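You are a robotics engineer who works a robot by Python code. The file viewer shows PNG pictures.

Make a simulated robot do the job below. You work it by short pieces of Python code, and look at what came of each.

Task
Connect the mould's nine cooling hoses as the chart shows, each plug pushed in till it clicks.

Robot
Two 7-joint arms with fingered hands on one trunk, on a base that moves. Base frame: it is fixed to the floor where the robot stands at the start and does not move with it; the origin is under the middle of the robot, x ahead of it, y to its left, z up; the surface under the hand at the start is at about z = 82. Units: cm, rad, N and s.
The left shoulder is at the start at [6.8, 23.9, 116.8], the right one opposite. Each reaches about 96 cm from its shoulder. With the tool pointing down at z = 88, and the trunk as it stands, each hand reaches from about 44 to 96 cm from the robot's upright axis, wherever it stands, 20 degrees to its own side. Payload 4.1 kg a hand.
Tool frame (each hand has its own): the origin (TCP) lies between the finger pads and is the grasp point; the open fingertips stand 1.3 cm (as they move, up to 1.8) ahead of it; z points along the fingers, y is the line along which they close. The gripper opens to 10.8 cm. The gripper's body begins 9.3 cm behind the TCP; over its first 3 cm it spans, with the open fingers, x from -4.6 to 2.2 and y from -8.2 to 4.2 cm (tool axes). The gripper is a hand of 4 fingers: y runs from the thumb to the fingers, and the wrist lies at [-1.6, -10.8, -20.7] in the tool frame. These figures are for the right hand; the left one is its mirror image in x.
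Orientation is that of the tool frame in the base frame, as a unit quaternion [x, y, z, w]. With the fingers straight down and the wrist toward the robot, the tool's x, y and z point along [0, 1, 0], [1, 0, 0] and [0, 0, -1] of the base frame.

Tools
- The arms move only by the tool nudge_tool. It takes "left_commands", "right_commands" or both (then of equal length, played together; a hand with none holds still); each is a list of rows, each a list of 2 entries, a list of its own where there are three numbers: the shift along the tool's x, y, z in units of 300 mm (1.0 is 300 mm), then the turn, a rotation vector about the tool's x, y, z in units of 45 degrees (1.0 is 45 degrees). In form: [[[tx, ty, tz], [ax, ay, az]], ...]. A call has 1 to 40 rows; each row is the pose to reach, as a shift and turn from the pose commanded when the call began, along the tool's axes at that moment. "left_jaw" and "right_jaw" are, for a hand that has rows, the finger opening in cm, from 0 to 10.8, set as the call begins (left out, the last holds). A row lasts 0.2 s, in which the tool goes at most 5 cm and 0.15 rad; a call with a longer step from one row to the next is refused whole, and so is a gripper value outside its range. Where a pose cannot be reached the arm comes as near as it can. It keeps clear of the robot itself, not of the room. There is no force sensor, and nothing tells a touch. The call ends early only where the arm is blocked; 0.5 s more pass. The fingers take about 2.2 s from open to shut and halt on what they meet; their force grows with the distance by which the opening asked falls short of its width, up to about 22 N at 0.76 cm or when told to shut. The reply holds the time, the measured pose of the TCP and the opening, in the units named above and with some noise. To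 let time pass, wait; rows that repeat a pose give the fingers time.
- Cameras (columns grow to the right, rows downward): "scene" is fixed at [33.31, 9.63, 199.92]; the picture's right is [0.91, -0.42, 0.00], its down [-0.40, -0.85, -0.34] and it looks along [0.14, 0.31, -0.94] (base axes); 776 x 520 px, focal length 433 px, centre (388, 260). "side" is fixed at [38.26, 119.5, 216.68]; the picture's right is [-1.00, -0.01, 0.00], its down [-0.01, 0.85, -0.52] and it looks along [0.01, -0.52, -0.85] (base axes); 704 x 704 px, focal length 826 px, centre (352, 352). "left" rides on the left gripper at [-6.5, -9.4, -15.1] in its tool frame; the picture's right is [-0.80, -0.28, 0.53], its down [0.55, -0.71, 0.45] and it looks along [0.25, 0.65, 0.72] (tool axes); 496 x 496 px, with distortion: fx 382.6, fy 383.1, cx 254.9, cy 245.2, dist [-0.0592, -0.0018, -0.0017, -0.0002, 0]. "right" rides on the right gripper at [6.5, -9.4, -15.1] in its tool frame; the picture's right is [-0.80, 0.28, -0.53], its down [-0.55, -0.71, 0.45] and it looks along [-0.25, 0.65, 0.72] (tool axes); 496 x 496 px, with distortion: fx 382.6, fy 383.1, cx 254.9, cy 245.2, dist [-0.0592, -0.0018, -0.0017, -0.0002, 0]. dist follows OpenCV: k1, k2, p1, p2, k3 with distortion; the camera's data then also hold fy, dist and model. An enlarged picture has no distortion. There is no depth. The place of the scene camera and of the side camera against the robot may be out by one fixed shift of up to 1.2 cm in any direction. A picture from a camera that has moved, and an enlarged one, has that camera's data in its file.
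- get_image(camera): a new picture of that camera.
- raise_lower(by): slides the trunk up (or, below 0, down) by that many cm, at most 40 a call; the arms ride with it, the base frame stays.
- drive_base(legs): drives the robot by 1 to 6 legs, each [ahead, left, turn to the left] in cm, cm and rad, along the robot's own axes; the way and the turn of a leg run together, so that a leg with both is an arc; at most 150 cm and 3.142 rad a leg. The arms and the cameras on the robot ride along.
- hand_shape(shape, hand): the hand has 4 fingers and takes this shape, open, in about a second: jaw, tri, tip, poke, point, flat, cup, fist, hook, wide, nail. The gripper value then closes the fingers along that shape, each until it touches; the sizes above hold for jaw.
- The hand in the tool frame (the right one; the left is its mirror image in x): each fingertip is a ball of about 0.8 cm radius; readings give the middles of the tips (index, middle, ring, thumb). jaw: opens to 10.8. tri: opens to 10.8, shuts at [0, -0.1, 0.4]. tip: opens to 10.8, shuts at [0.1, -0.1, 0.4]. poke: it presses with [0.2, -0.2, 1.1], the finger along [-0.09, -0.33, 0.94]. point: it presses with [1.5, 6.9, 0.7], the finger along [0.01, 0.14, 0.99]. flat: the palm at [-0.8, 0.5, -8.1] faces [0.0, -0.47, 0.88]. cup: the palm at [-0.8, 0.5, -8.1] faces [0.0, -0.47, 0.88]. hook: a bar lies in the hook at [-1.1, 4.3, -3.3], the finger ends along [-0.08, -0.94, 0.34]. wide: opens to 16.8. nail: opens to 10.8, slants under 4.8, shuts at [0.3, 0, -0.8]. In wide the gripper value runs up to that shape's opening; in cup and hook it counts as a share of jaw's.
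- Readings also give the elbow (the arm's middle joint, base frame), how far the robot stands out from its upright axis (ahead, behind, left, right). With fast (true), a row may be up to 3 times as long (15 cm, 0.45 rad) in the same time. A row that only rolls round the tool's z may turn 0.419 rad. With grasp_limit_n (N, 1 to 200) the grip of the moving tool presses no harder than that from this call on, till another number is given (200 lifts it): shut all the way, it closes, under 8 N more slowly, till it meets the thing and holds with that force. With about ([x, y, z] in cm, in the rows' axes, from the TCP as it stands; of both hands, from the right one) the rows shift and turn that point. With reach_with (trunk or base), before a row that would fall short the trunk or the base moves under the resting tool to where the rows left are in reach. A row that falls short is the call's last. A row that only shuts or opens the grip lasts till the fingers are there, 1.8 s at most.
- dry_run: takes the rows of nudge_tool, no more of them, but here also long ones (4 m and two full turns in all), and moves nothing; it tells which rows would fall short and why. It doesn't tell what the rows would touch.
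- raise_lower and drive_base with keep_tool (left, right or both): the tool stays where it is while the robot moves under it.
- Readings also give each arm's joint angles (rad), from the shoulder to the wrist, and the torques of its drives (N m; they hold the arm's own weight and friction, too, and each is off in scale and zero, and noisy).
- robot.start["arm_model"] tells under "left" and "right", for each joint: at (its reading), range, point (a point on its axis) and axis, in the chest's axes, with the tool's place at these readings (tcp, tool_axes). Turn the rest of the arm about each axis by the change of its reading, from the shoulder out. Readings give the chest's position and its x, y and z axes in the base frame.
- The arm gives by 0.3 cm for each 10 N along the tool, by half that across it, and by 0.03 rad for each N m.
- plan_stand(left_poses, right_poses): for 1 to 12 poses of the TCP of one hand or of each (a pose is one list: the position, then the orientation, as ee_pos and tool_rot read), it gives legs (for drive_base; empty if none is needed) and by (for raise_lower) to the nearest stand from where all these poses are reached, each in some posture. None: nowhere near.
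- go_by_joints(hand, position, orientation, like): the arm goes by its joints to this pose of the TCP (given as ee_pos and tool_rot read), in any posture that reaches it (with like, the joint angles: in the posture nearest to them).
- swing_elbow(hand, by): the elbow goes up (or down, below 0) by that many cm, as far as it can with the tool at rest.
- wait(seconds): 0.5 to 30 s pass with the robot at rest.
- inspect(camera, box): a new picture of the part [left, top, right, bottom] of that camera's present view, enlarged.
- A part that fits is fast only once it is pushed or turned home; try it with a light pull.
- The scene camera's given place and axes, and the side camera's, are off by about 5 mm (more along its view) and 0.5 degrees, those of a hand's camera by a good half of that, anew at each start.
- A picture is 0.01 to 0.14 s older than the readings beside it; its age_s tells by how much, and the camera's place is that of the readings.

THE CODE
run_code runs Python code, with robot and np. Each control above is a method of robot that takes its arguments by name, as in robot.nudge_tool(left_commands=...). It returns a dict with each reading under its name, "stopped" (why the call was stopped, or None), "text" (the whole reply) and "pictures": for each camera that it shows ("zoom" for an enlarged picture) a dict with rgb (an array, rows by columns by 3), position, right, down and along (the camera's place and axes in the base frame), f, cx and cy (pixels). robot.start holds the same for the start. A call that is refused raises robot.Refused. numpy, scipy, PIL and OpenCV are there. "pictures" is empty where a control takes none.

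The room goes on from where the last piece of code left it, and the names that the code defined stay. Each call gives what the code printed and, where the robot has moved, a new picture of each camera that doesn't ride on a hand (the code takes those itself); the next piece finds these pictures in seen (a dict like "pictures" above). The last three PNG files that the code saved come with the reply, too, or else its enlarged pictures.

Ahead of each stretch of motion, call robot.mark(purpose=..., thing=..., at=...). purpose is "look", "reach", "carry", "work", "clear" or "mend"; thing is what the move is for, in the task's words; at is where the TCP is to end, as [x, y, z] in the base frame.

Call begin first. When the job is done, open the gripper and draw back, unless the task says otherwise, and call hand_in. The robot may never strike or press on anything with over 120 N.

Request:
begin()

```text
The code runs in /workdir/runs/start0.
time_s: 0.0
left_ee_pos: [40.02, 55.66, 123.39]
left_tool_rot: [0.707, 0.707, -0.002, 0.0]
left_gripper_width: 10.77
left_shape: jaw
left_fingertips: [[-0.88, 6.11, 0.35], [1.02, 6.09, 0.37], [2.83, 6.19, -0.05], [0.72, -6.11, 0.18]]
left_joint angles: [-0.098, 1.534, 1.007, 2.059, 1.689, -1.81, 0.454]
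left_joint torques: [4.87, 26.21, 9.59, -1.14, -0.77, 0.57, 0.01]
left_elbow: [7.47, 62.21, 117.74]
right_ee_pos: [55.37, 9.37, 123.56]
right_tool_rot: [0.707, 0.707, -0.001, 0.0]
right_gripper_width: 10.77
right_shape: jaw
right_fingertips: [[0.94, 6.13, 0.46], [-1.03, 6.23, 0.38], [-2.79, 6.23, 0.05], [-0.65, -6.12, 0.23]]
right_joint angles: [1.974, 0.557, -1.072, 1.477, -1.778, 1.744, -1.834]
right_joint torques: [29.3, 9.66, 7.84, 0.58, -0.03, -0.31, 0.18]
right_elbow: [43.34, -24.86, 137.11]
trunk travel left (down, up): [-67.5, 26.5]
robot x, y, heading: [-0.23, -0.27, -0.002]
stands out: [63.6, 28.9, 69.3, 31.8]
chest position: [0.48, 0.2, 116.76]
chest axes: [[1.0, 0.0, -0.0031], [0.0, 1.0, -0.0024], [0.0031, 0.0024, 1.0]]
at 0 s; pictures: scene, side
```

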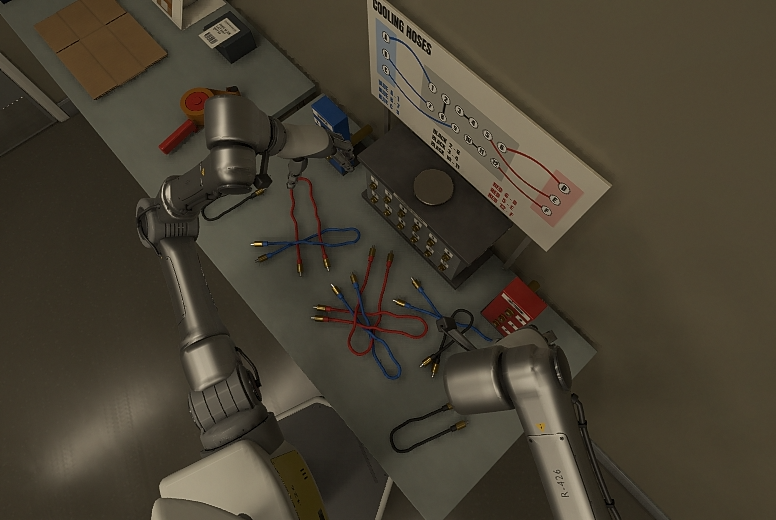

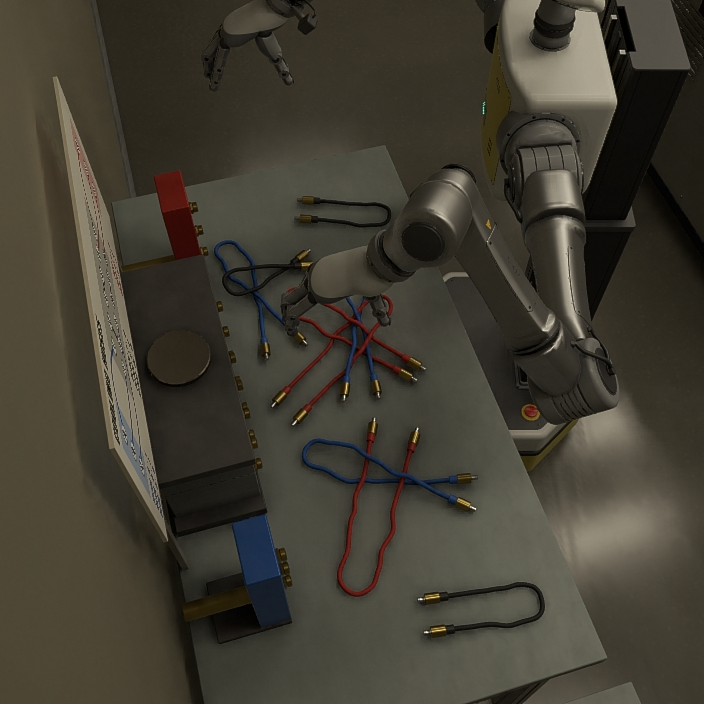

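```python
import json
from PIL import Image
print({k:v for k,v in robot.start.items() if k not in('pictures','text')})
for k,p in robot.start['pictures'].items():
    print(k,{a:b for a,b in p.items() if a!='rgb'})
r=robot.inspect(camera='scene',box=[355,0,615,260])
print(r['text'])
z=r['pictures']['zoom']; print(z['rgb'].shape,{a:b for a,b in z.items() if a!='rgb'})
Image.fromarray(z['rgb']).save('a.png')
r=robot.inspect(camera='scene',box=[350,160,480,290]);Image.fromarray(r['pictures']['zoom']['rgb']).save('b.png')
r=robot.inspect(camera='scene',box=[295,230,505,400]);Image.fromarray(r['pictures']['zoom']['rgb']).save('c.png')
```

```text
{'stopped': None, 'time_s': 0.0, 'left_ee_pos': [40.02, 55.66, 123.39], 'left_tool_rot': [0.707, 0.707, -0.002, 0.0], 'left_gripper_width': 10.77, 'left_shape': 'jaw', 'left_fingertips': [[-0.88, 6.11, 0.35], [1.02, 6.09, 0.37], [2.83, 6.19, -0.05], [0.72, -6.11, 0.18]], 'left_joint angles': [-0.098, 1.534, 1.007, 2.059, 1.689, -1.81, 0.454], 'left_joint torques': [4.87, 26.21, 9.59, -1.14, -0.77, 0.57, 0.01], 'left_elbow': [7.47, 62.21, 117.74], 'right_ee_pos': [55.37, 9.37, 123.56], 'right_tool_rot': [0.707, 0.707, -0.001, 0.0], 'right_gripper_width': 10.77, 'right_shape': 'jaw', 'right_fingertips': [[0.94, 6.13, 0.46], [-1.03, 6.23, 0.38], [-2.79, 6.23, 0.05], [-0.65, -6.12, 0.23]], 'right_joint angles': [1.974, 0.557, -1.072, 1.477, -1.778, 1.744, -1.834], 'right_joint torques': [29.3, 9.66, 7.84, 0.58, -0.03, -0.31, 0.18], 'right_elbow': [43.34, -24.86, 137.11], 'trunk travel left (down, up)': [-67.5, 26.5], 'robot x, y, heading': [-0.23, -0.27, -0.002], 'stands out': [63.6, 28.9, 69.3, 31.8], 'chest position': [0.48, 0.2, 116.76], 'chest axes': [[1.0, 0.0, -0.0031], [0.0, 1.0, -0.0024], [0.0031, 0.0024, 1.0]], 'arm_model': {'left':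 {'at': [-0.09721, 1.53484, 1.0074, 2.05914, 1.69, -1.81043, 0.45431], 'range': [[-1.15192, 2.96706], [-0.40143, 2.56563], [-2.56563, 2.56563], [0.03491, 2.51327], [-2.86234, 2.86234], [-2.00713, 2.00713], [-3.00197, 3.00197]], 'point': [[6.64, 16.29, 0.09], [6.43, 23.64, 0.12], [6.06, 35.12, -0.25], [7.12, 62.03, 1.39], [13.75, 60.35, 10.04], [28.38, 56.57, 27.87], [31.71, 56.59, 23.49]], 'axis': [[0.0009, -0.9546, -0.2978], [0.9956, 0.0289, -0.0896], [0.0319, -0.999, 0.0322], [0.7944, 0.0058, -0.6074], [-0.5506, 0.429, -0.7161], [-0.349, -0.8976, -0.2694], [-0.6059, -0.0031, 0.7955]], 'slides': [False, False, False, False, False, False, False], 'tcp': [39.31, 55.03, 7.22], 'tool_axes': [[-0.0001, 1.0, 0.0039], [1.0, 0.0, 0.0052], [0.0052, 0.0039, -1.0]]}, 'right': {'at': [1.97449, 0.55763, -1.07216, 1.47672, -1.77936, 1.74323, -1.83469], 'range': [[-1.15192, 2.96706], [-0.40143, 2.56563], [-2.56563, 2.56563], [0.03491, 2.51327], [-2.86234, 2.86234], [-2.00713, 2.00713], [-3.00197, 3.00197]], 'point': [[6.64, -16.85, 0.01], [8.63, -23.32, 2.89], [18.83, -24.83, 7.96], [42.68, -25.33, 20.57], [46.53, -15.99, 25.0], [43.78, 7.04, 27.84], [47.11, 7.06, 23.46]], 'axis': [[-0.0009, -0.956, 0.2932], [0.3955, -0.2697, -0.878], [0.8879, -0.1322, 0.4406], [-0.4597, -0.2194, 0.8606], [0.1004, 0.95, 0.2958], [-0.7681, 0.263, -0.5838], [0.6058, 0.0032, -0.7956]], 'slides': [False, False, False, False, False, False, False], 'tcp': [54.7, 8.75, 7.2], 'tool_axes': [[-0.0002, 1.0, 0.0038], [1.0, 0.0001, 0.005], [0.005, 0.0039, -1.0]]}}}
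scene {'position': array([ 33.31,   9.63, 199.92]), 'right': array([ 0.9061, -0.4231,  0.    ]), 'down': array([-0.3975, -0.8512, -0.3427]), 'along': array([ 0.145 ,  0.3105, -0.9395]), 'f': 433.4, 'cx': 388.0, 'cy': 260.0, 'age_s': 0.115}
right {'position': array([ 46.13,  15.83, 138.83]), 'right': array([ 0.2837, -0.7965,  0.534 ]), 'down': array([-0.7068, -0.55  , -0.4448]), 'along': array([ 0.648 , -0.2512, -0.719 ]), 'f': 382.6, 'cx': 254.9, 'cy': 245.2, 'fy': 383.1, 'dist': array([-0.0592, -0.0018, -0.0017, -0.0002,  0.    ]), 'model': 'radial', 'age_s': 0.113}
left {'position': array([ 30.95,  49.09, 138.58]), 'right': array([-0.2823, -0.7985, -0.5316]), 'down': array([-0.7076,  0.5476, -0.4467]), 'along': array([ 0.6478,  0.25  , -0.7196]), 'f': 382.6, 'cx': 254.9, 'cy': 245.2, 'fy': 383.1, 'dist': array([-0.0592, -0.0018, -0.0017, -0.0002,  0.    ]), 'model': 'radial', 'age_s': 0.132}
side {'position': array([ 38.26, 119.5 , 216.68]), 'right': array([-0.9999, -0.0117,  0.    ]), 'down': array([-0.01  ,  0.853 , -0.5218]), 'along': array([ 0.0061, -0.5218, -0.8531]), 'f': 825.8, 'cx': 352.0, 'cy': 352.0, 'age_s': 0.126}
2.00 times; it has an f, cx and cy of its own
(520, 776, 3) {'position': array([ 33.31,   9.63, 199.92]), 'right': array([ 0.9061, -0.4231,  0.    ]), 'down': array([-0.3975, -0.8512, -0.3427]), 'along': array([ 0.145 ,  0.3105, -0.9395]), 'f': 866.7, 'cx': 194.0, 'cy': 520.0, 'age_s': 0.115}
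at 0 s; pictures: a.png, b.png, c.png
```

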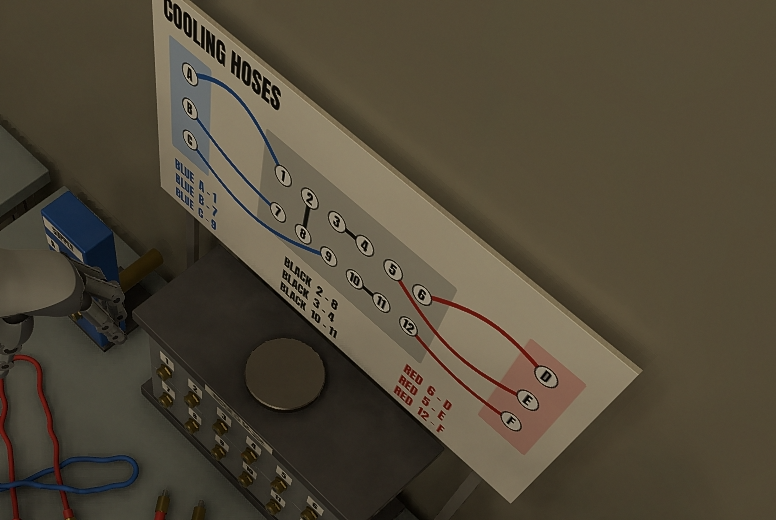

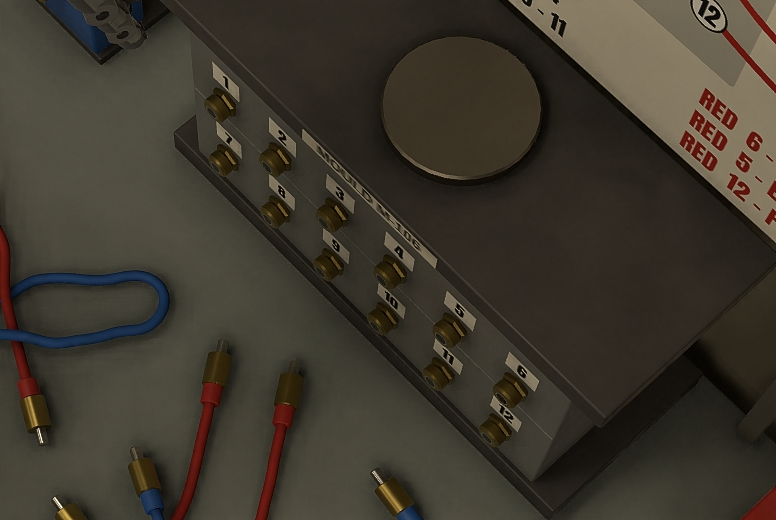

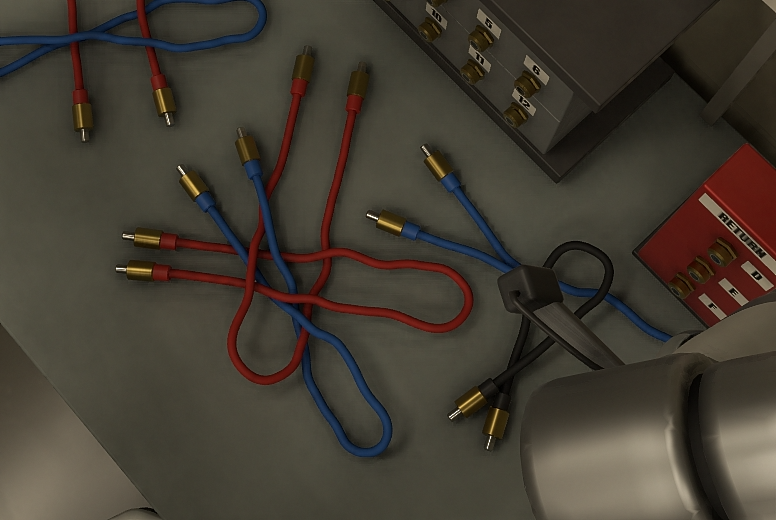

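```python
def save(p,name,scale=1,gain=1.0):
    im=np.clip(p['rgb'].astype(float)*gain,0,255).astype(np.uint8)
    im=Image.fromarray(im)
    if scale!=1: im=im.resize((int(im.width*scale),int(im.height*scale)),Image.LANCZOS)
    im.save(name)
L0=robot.get_image(camera='left')['pictures']['left']; save(L0,'a.png',2,1.5)
R0=robot.get_image(camera='right')['pictures']['right']; save(R0,'b.png',2,1.5)
r=robot.inspect(camera='scene',box=[365,60,565,240]);save(r['pictures']['zoom'],'c.png',1.5,1.3)
```

```text
at 0 s; pictures: a.png, b.png, c.png
```

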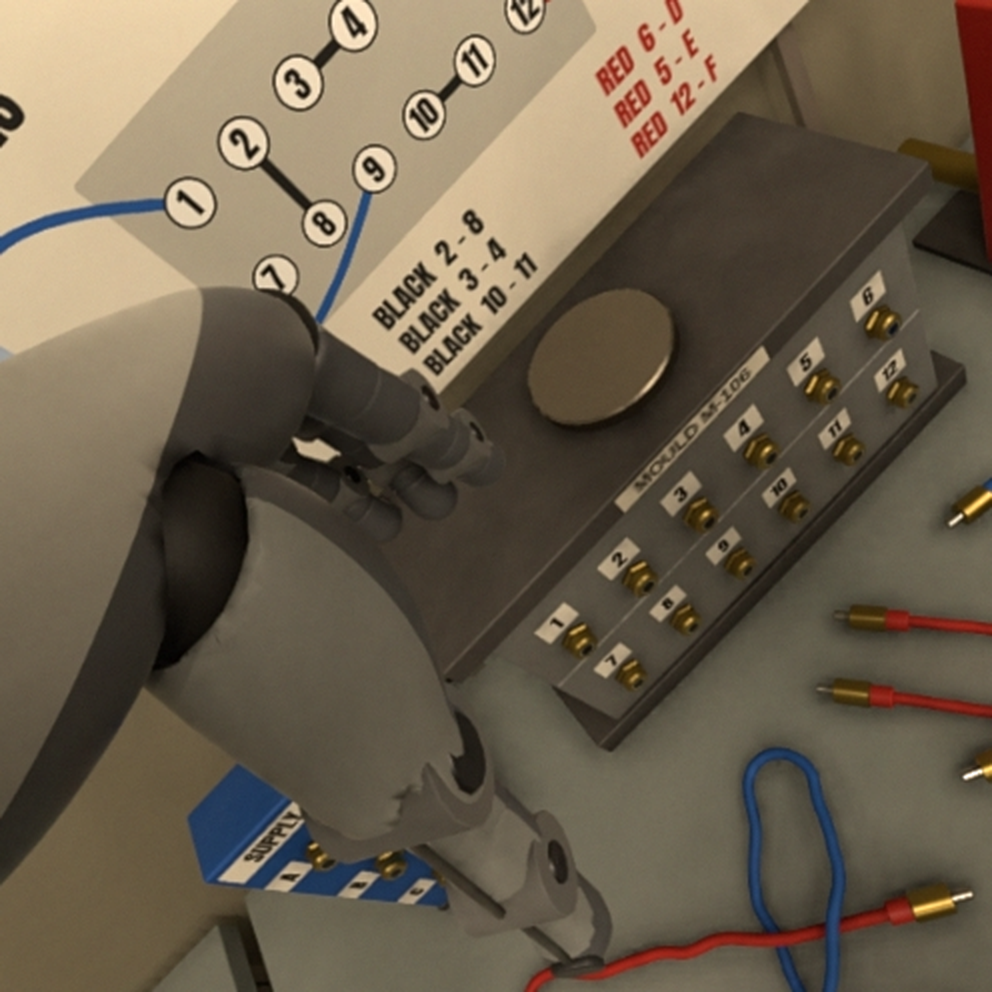

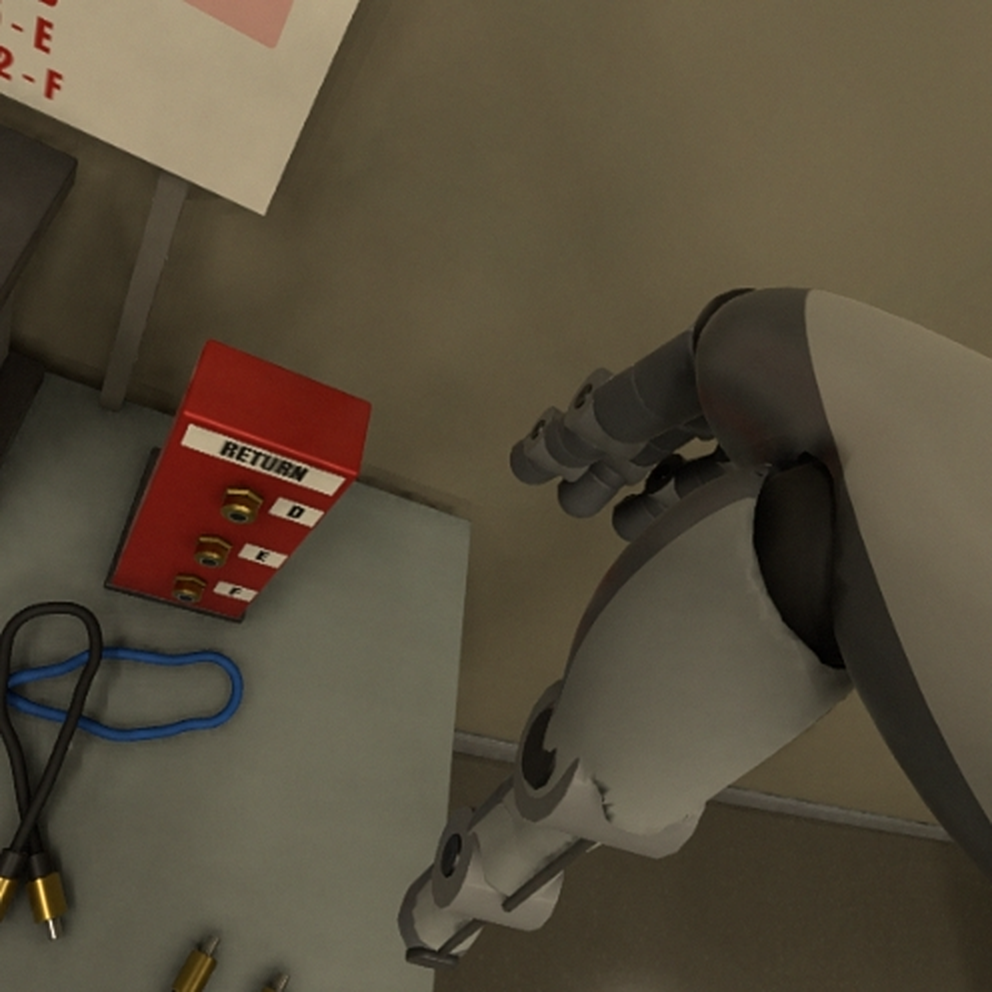

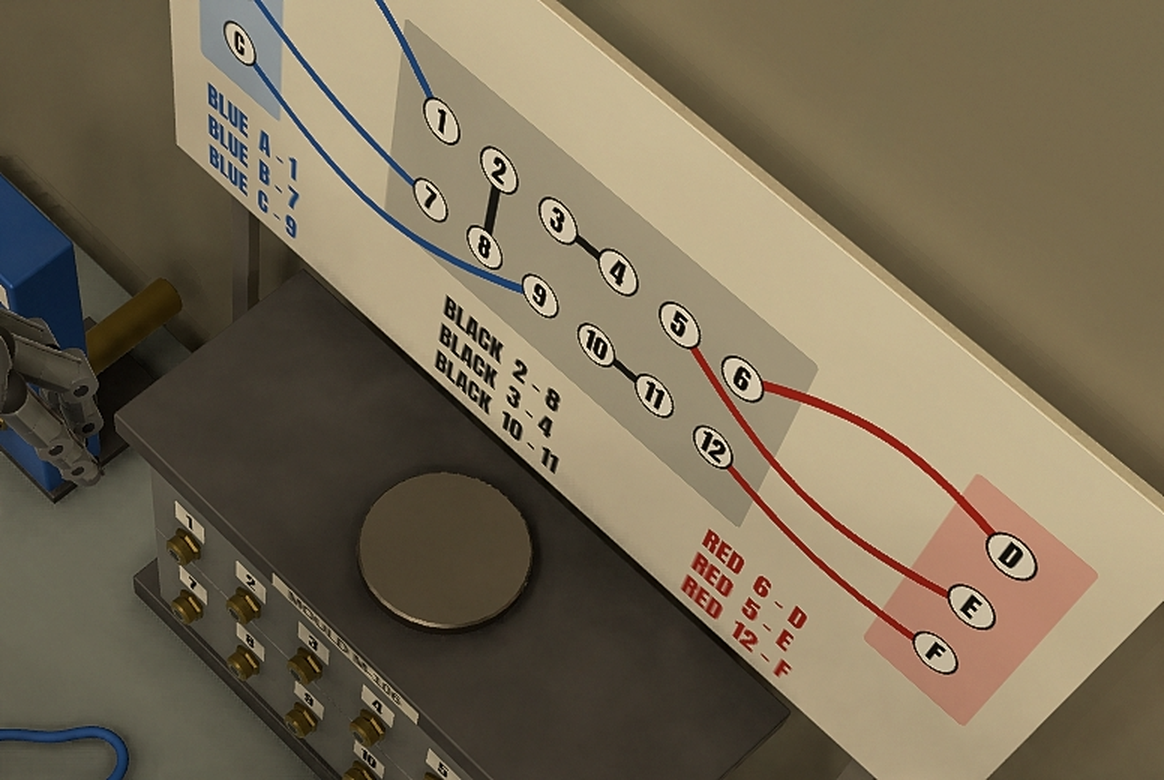

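```python
import cv2
from scipy.spatial.transform import Rotation as Rot
from scipy.optimize import least_squares
from PIL import ImageDraw
np.set_printoptions(precision=3,suppress=True,linewidth=160)
def unit(v): v=np.asarray(v,float); return v/np.linalg.norm(v)
def camR(p): return np.array([p['right'],p['down'],p['along']],float).T
def ray(p,u,v):
    fy=p.get('fy',p['f'])
    if p.get('dist') is not None:
        K=np.array([[p['f'],0,p['cx']],[0,fy,p['cy']],[0,0,1.]])
        x,y=cv2.undistortPoints(np.array([[[u,v]]],float),K,np.array(p['dist'],float))[0,0]
    else: x,y=(u-p['cx'])/p['f'],(v-p['cy'])/fy
    return np.array(p['position'],float),unit(camR(p)@np.array([x,y,1.]))
def proj(p,X):
    X=np.asarray(X,float); c=(X-np.array(p['position']))@camR(p)
    x,y=c[...,0]/c[...,2],c[...,1]/c[...,2]
    if p.get('dist') is not None:
        k1,k2,p1,p2,k3=p['dist']; r2=x*x+y*y; s=1+k1*r2+k2*r2*r2
        x,y=x*s+2*p1*x*y+p2*(r2+2*x*x), y*s+p1*(r2+2*y*y)+2*p2*x*y
    return np.stack([p['f']*x+p['cx'],p.get('fy',p['f'])*y+p['cy']],-1)
def onz(p,u,v,z):
    o,d=ray(p,u,v); return o+d*(z-o[2])/d[2]
def tri(obs):
    A=np.zeros((3,3));b=np.zeros(3);rs=[]
    for p,u,v in obs:
        o,d=ray(p,u,v);M=np.eye(3)-np.outer(d,d);A+=M;b+=M@o;rs.append((o,M))
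    X=np.linalg.solve(A,b); return X,[round(float(np.linalg.norm(M@(X-o))),2) for o,M in rs]
def zoom(cam,box,name=None,gain=1.5,scale=1):
    z=robot.inspect(camera=cam,box=[int(b) for b in box])['pictures']['zoom']
    if name: save(z,name,scale,gain)
    return z
S1=zoom('side',[255,270,445,460],'a.png',scale=1.4)
S2=zoom('side',[285,400,565,680],'b.png',scale=1.4)
S3=zoom('side',[180,170,410,400],'c.png',scale=1.4)
```

```text
at 0 s; pictures: a.png, b.png, c.png
```

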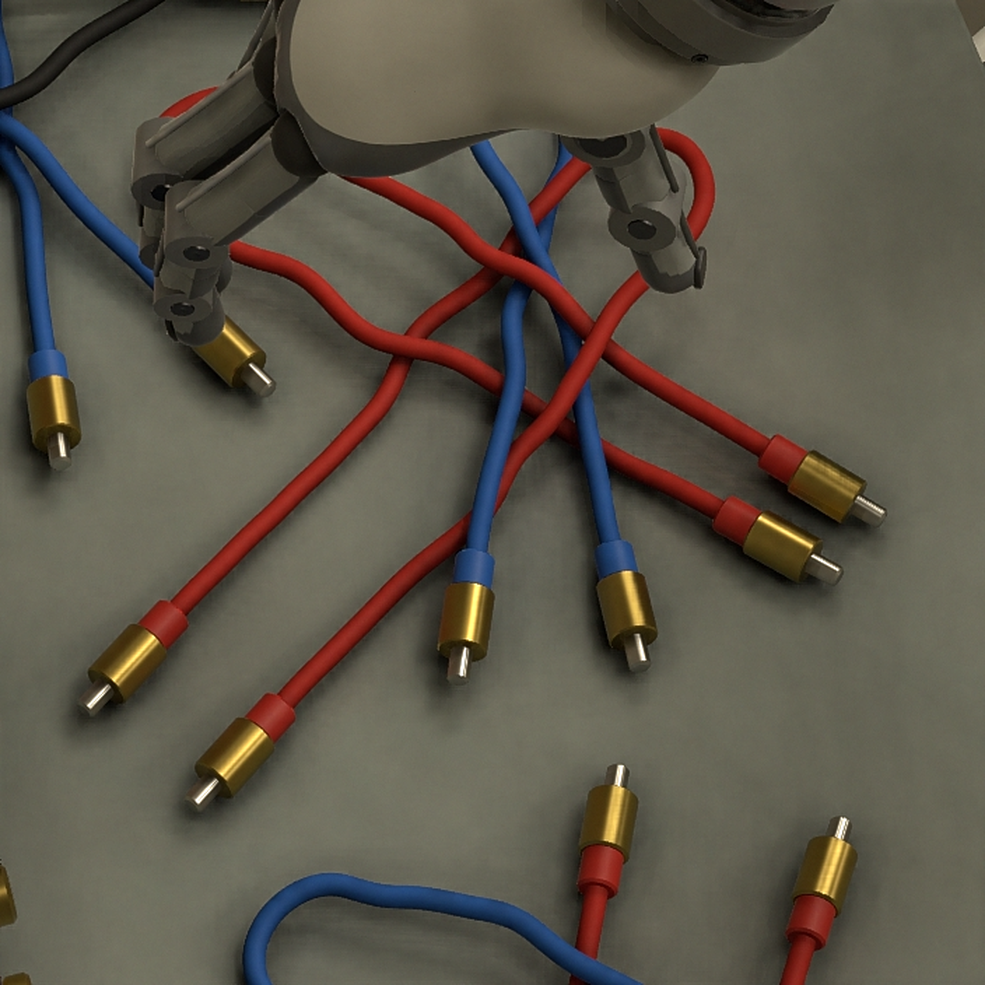

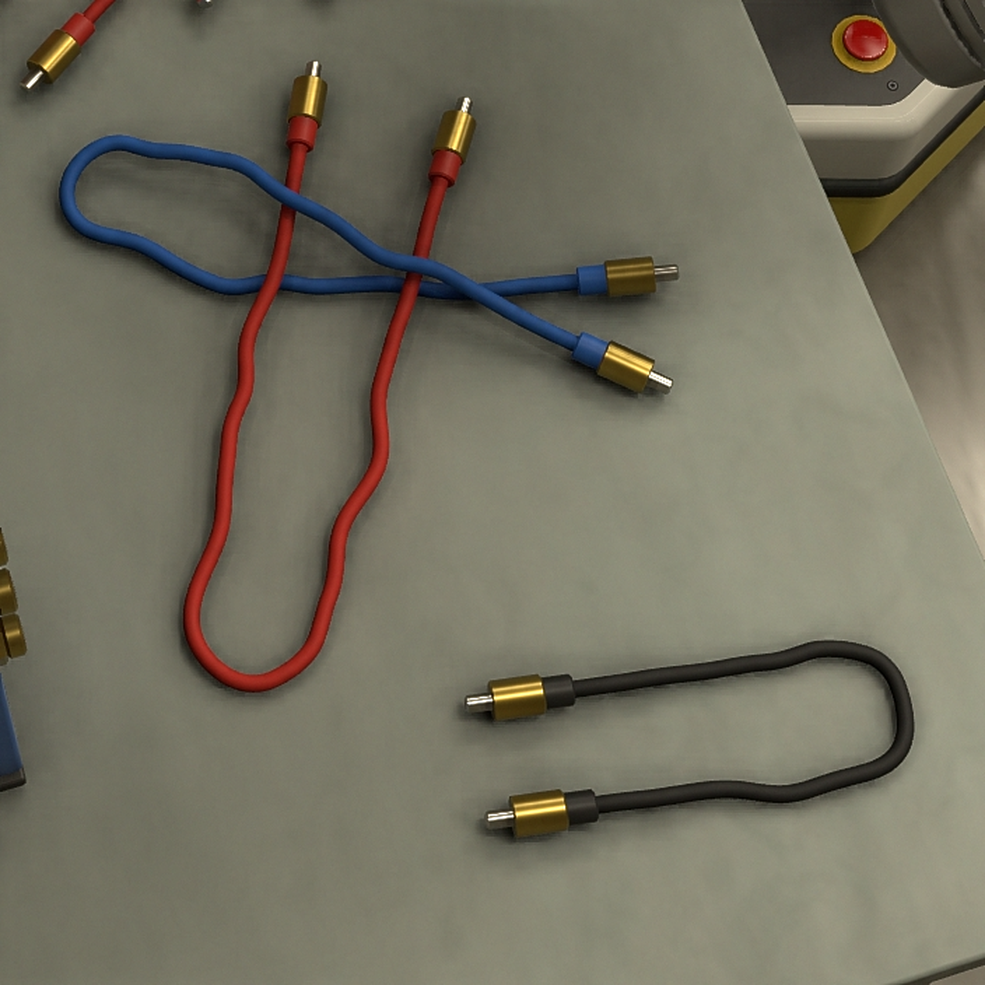

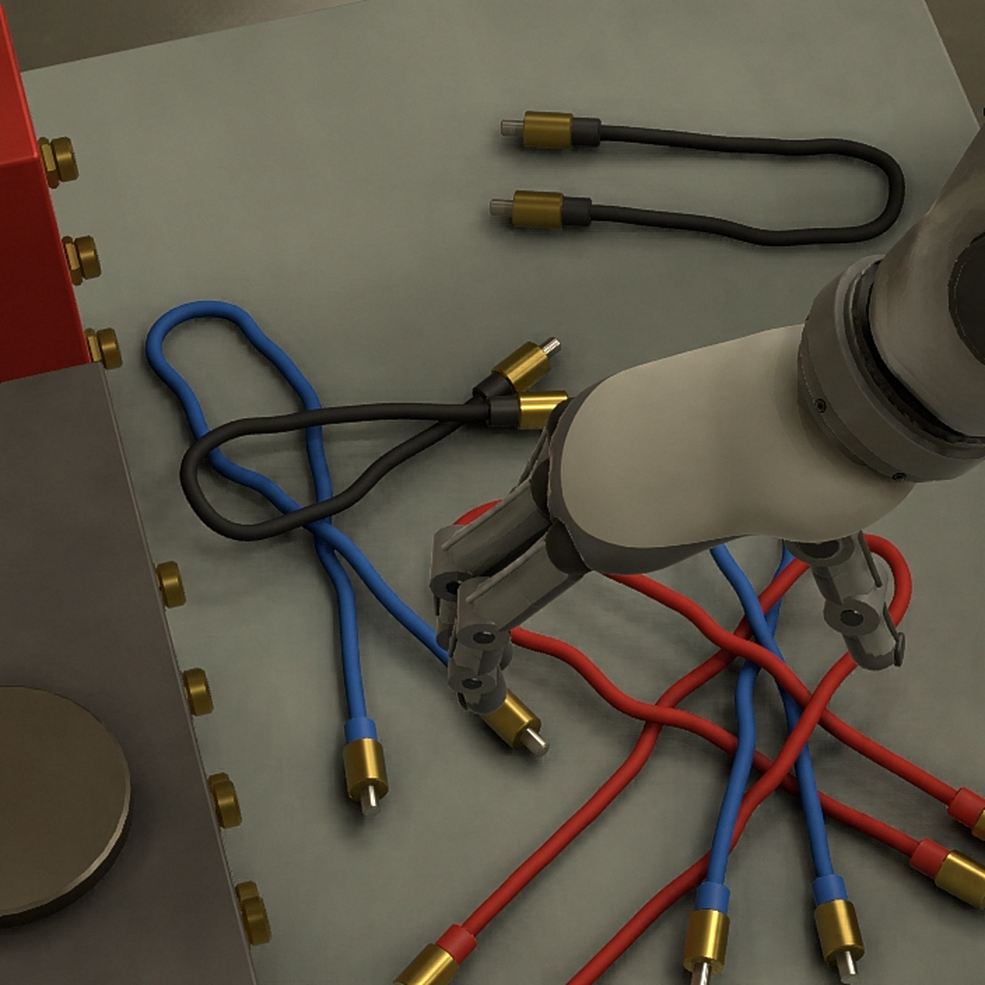

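```python
ZL1=zoom('left',[260,220,400,360],'a.png',scale=2)
ZL2=zoom('left',[350,120,490,260],'b.png',scale=2)
ZR1=zoom('right',[50,200,180,330],'c.png',scale=2)
print(ZL1['rgb'].shape,{a:b for a,b in ZL1.items() if a!='rgb'})
```

```text
(496, 496, 3) {'position': array([ 30.95,  49.09, 138.58]), 'right': array([-0.282, -0.798, -0.532]), 'down': array([-0.708,  0.548, -0.447]), 'along': array([ 0.648,  0.25 , -0.72 ]), 'f': 1333.9, 'cx': -17.9, 'cy': 88.8, 'age_s': 0.132}
at 0 s; pictures: a.png, b.png, c.png
```

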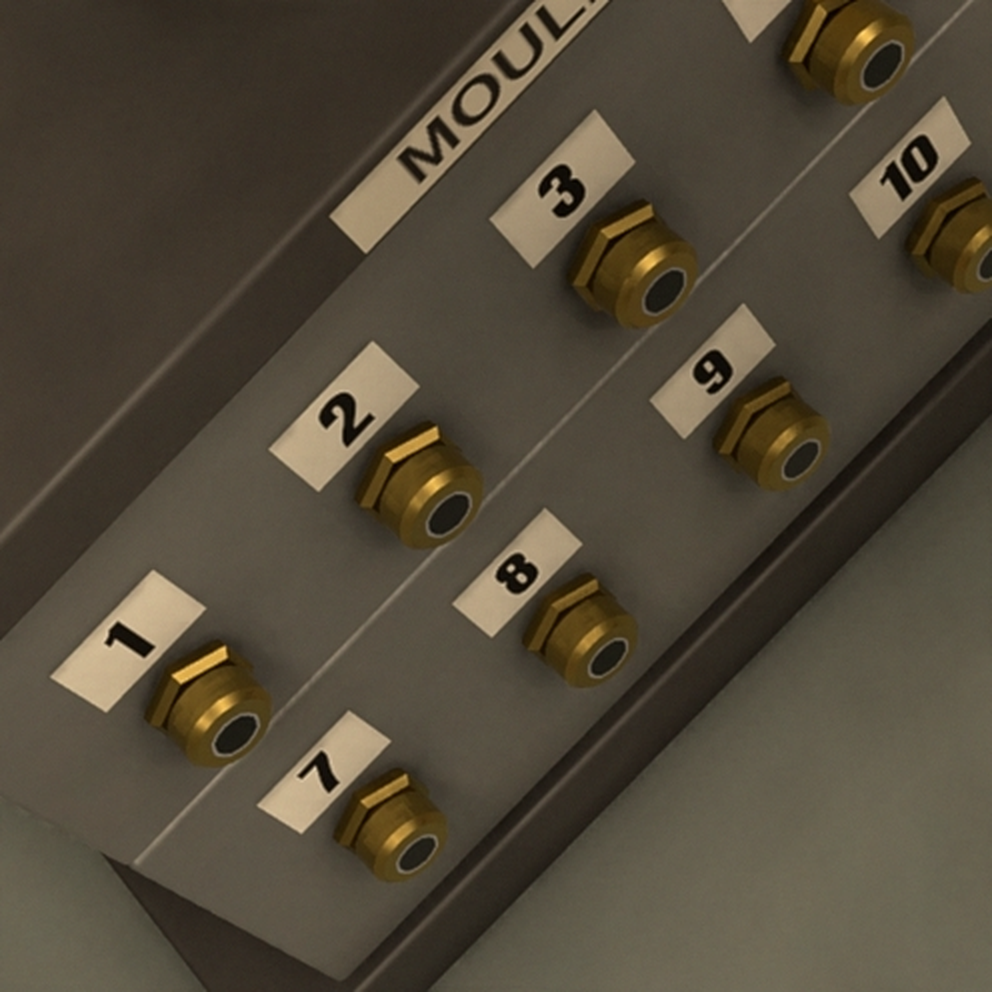

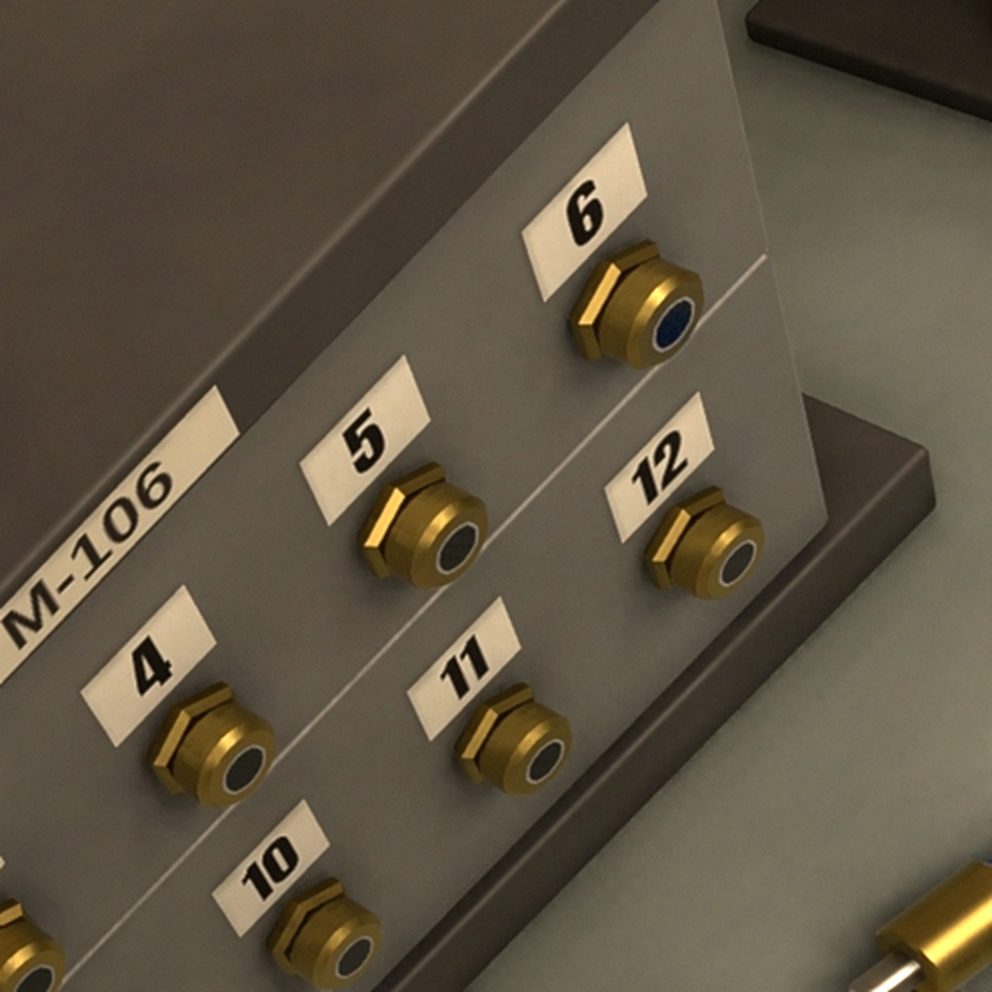

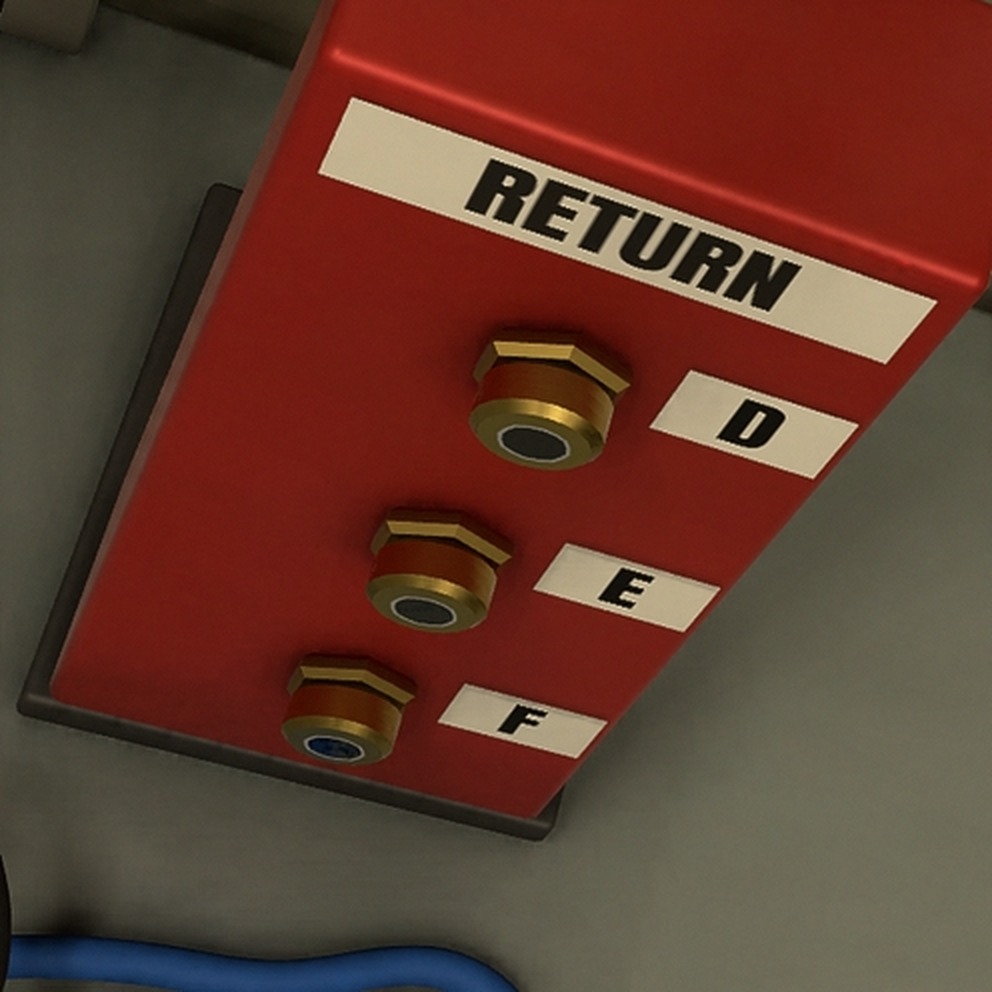

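```python
ZS1=zoom('scene',[352,170,482,257],'a.png',scale=1.5,gain=2)
ZS2=zoom('scene',[385,205,515,292],'b.png',scale=1.5,gain=2)
ZS3=zoom('scene',[450,270,580,357],'c.png',scale=1.5,gain=2)
```

```text
at 0 s; pictures: a.png, b.png, c.png
```

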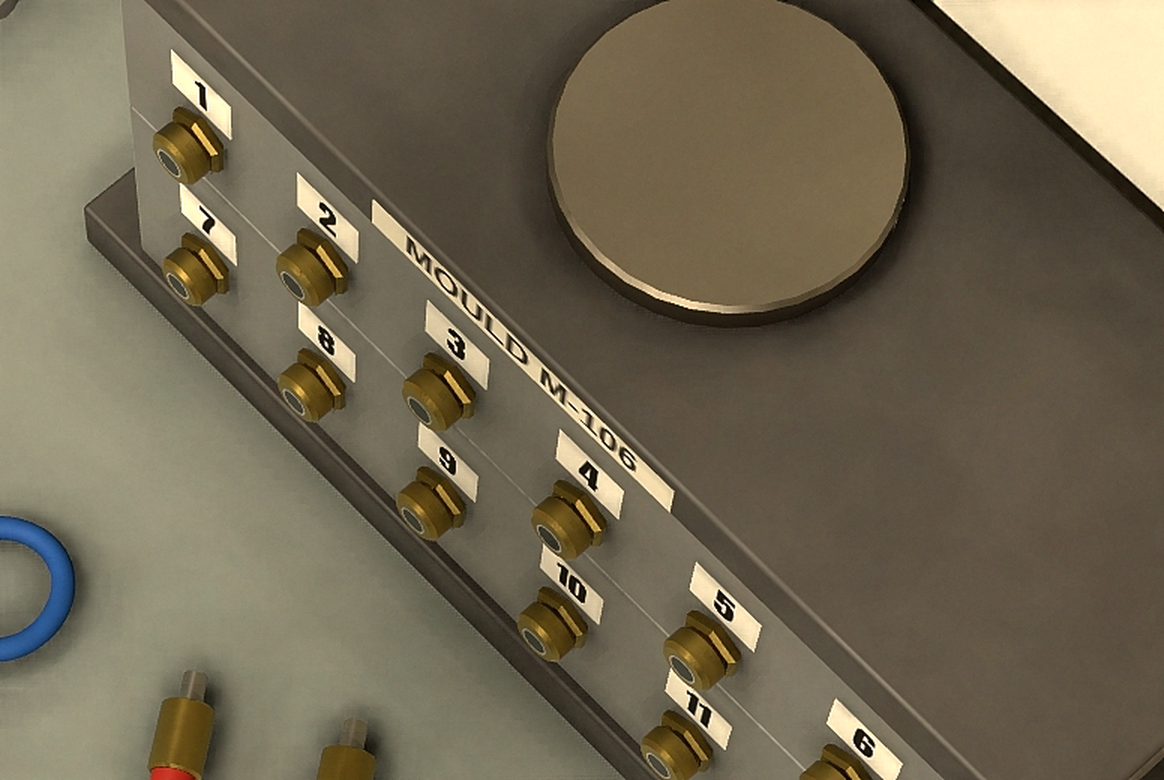

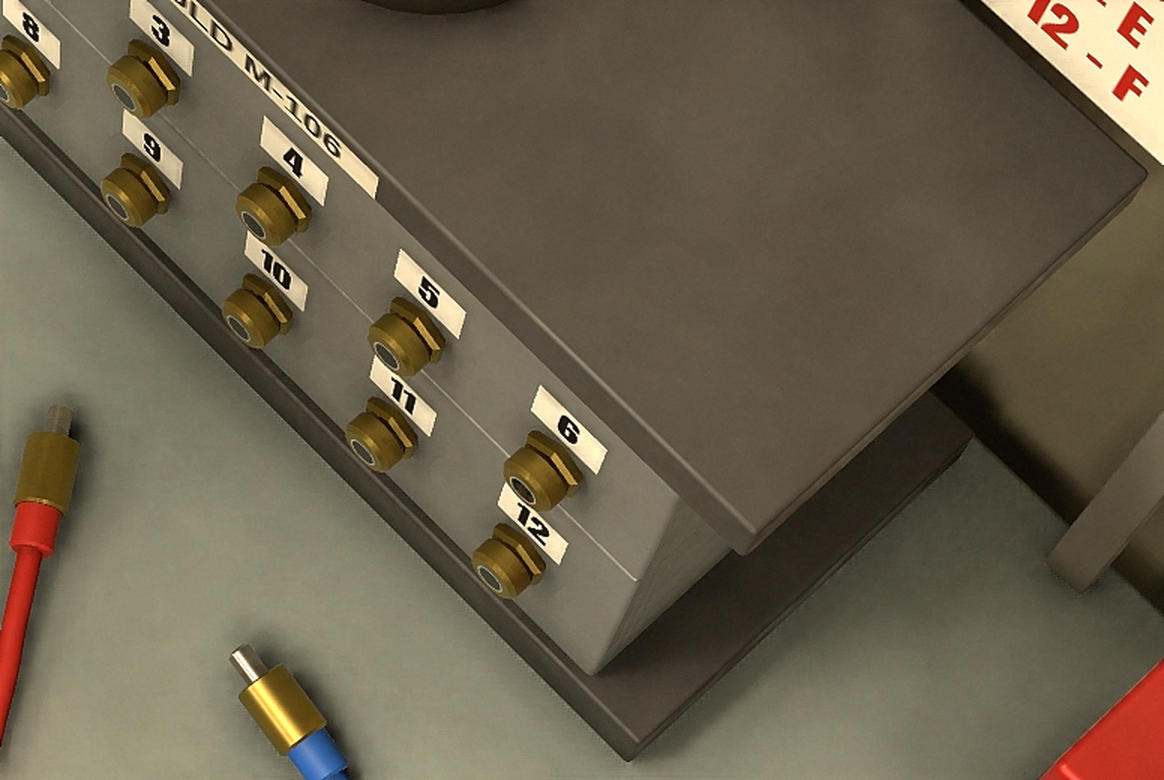

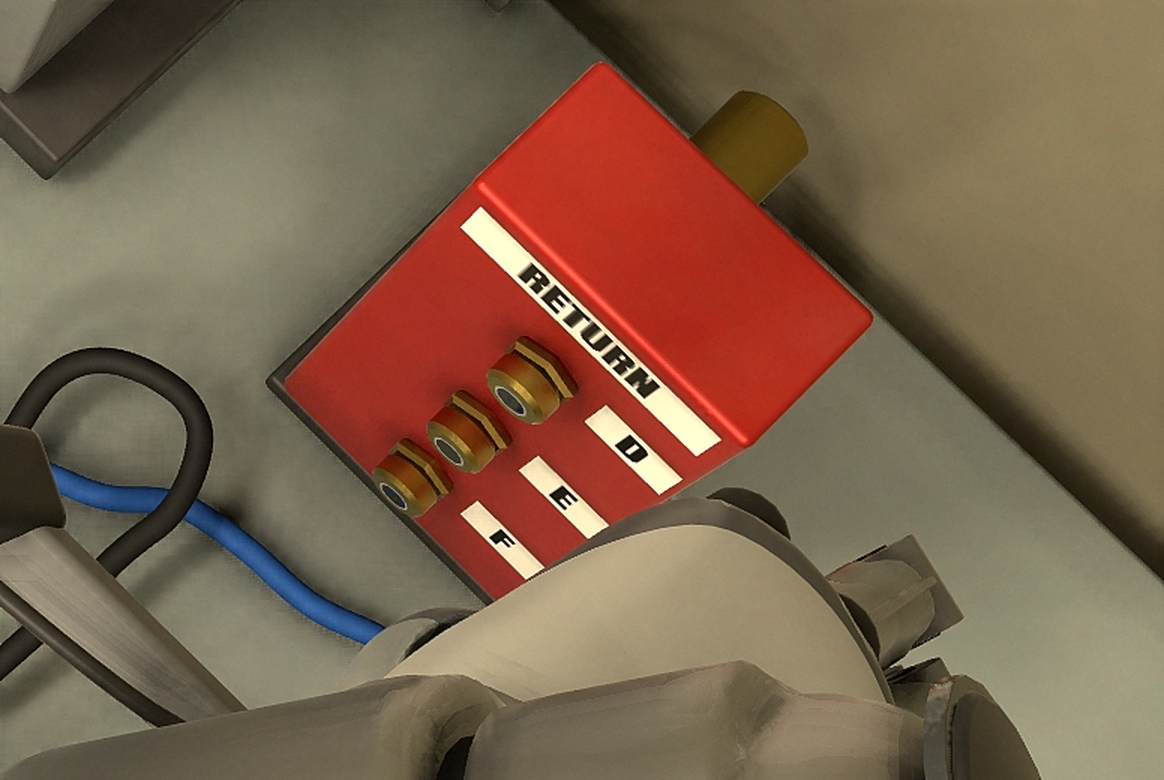

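```python
def O(p,u,v,s): return (p,u/s,v/s)
obs={
'1':[O(ZL1,235,734,2),O(ZS1,169,163,1.5)],
'2':[O(ZL1,450,514,2),O(ZS1,293,286,1.5)],
'3':[O(ZL1,665,290,2),O(ZS1,420,411,1.5)],
'4':[O(ZL1,882,66,2),O(ZL2,243,769,2),O(ZS1,548,538,1.5)],
'5':[O(ZL2,458,547,2),O(ZS1,682,669,1.5),O(ZS2,386,355,1.5)],
'6':[O(ZL2,673,324,2),O(ZS2,521,489,1.5)],
'7':[O(ZL1,417,854,2),O(ZS1,179,286,1.5)],
'8':[O(ZL1,609,656,2),O(ZS1,295,402,1.5)],
'9':[O(ZL1,801,458,2),O(ZS1,413,521,1.5)],
'10':[O(ZL2,354,957,2),O(ZS1,534,641,1.5)],
'11':[O(ZL2,545,760,2),O(ZS2,361,451,1.5)],
'12':[O(ZL2,737,563,2),O(ZS2,489,577,1.5)],
'D':[O(ZR1,534,443,2),O(ZS3,510,402,1.5)],
'E':[O(ZR1,423,611,2),O(ZS3,449,452,1.5)],
'F':[O(ZR1,334,748,2),O(ZS3,394,496,1.5)]}
SK0={}
for k,o in obs.items():
    X,e=tri(o);SK0[k]=X;print(k,X,e)
ZL3=zoom('left',[90,370,230,496],'a.png',scale=2)
ZS4=zoom('scene',[240,205,370,292],'b.png',scale=1.5,gain=2)
ZS5=zoom('scene',[300,240,450,340],'c.png',scale=1.5,gain=2)
```

```text
1 [53.031 62.652 98.808] [0.62, 0.62]
2 [54.597 57.508 98.741] [0.62, 0.62]
3 [56.2   52.39  98.664] [0.6, 0.6]
4 [57.635 47.178 98.518] [0.41, 0.39, 0.8]
5 [59.541 42.284 98.572] [0.82, 0.41, 0.41]
6 [60.984 37.045 98.41 ] [0.62, 0.62]
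7 [52.939 62.56  91.348] [0.62, 0.62]
8 [54.502 57.434 91.338] [0.61, 0.61]
9 [56.098 52.37  91.183] [0.59, 0.59]
10 [57.71  47.312 91.004] [0.61, 0.61]
11 [59.267 42.2   90.974] [0.61, 0.61]
12 [60.93  37.094 90.762] [0.63, 0.63]
D [ 66.96   17.305 102.576] [0.96, 0.96]
E [66.373 17.264 97.794] [0.97, 0.97]
F [65.396 17.17  94.407] [0.98, 0.98]
at 0 s; pictures: a.png, b.png, c.png
```

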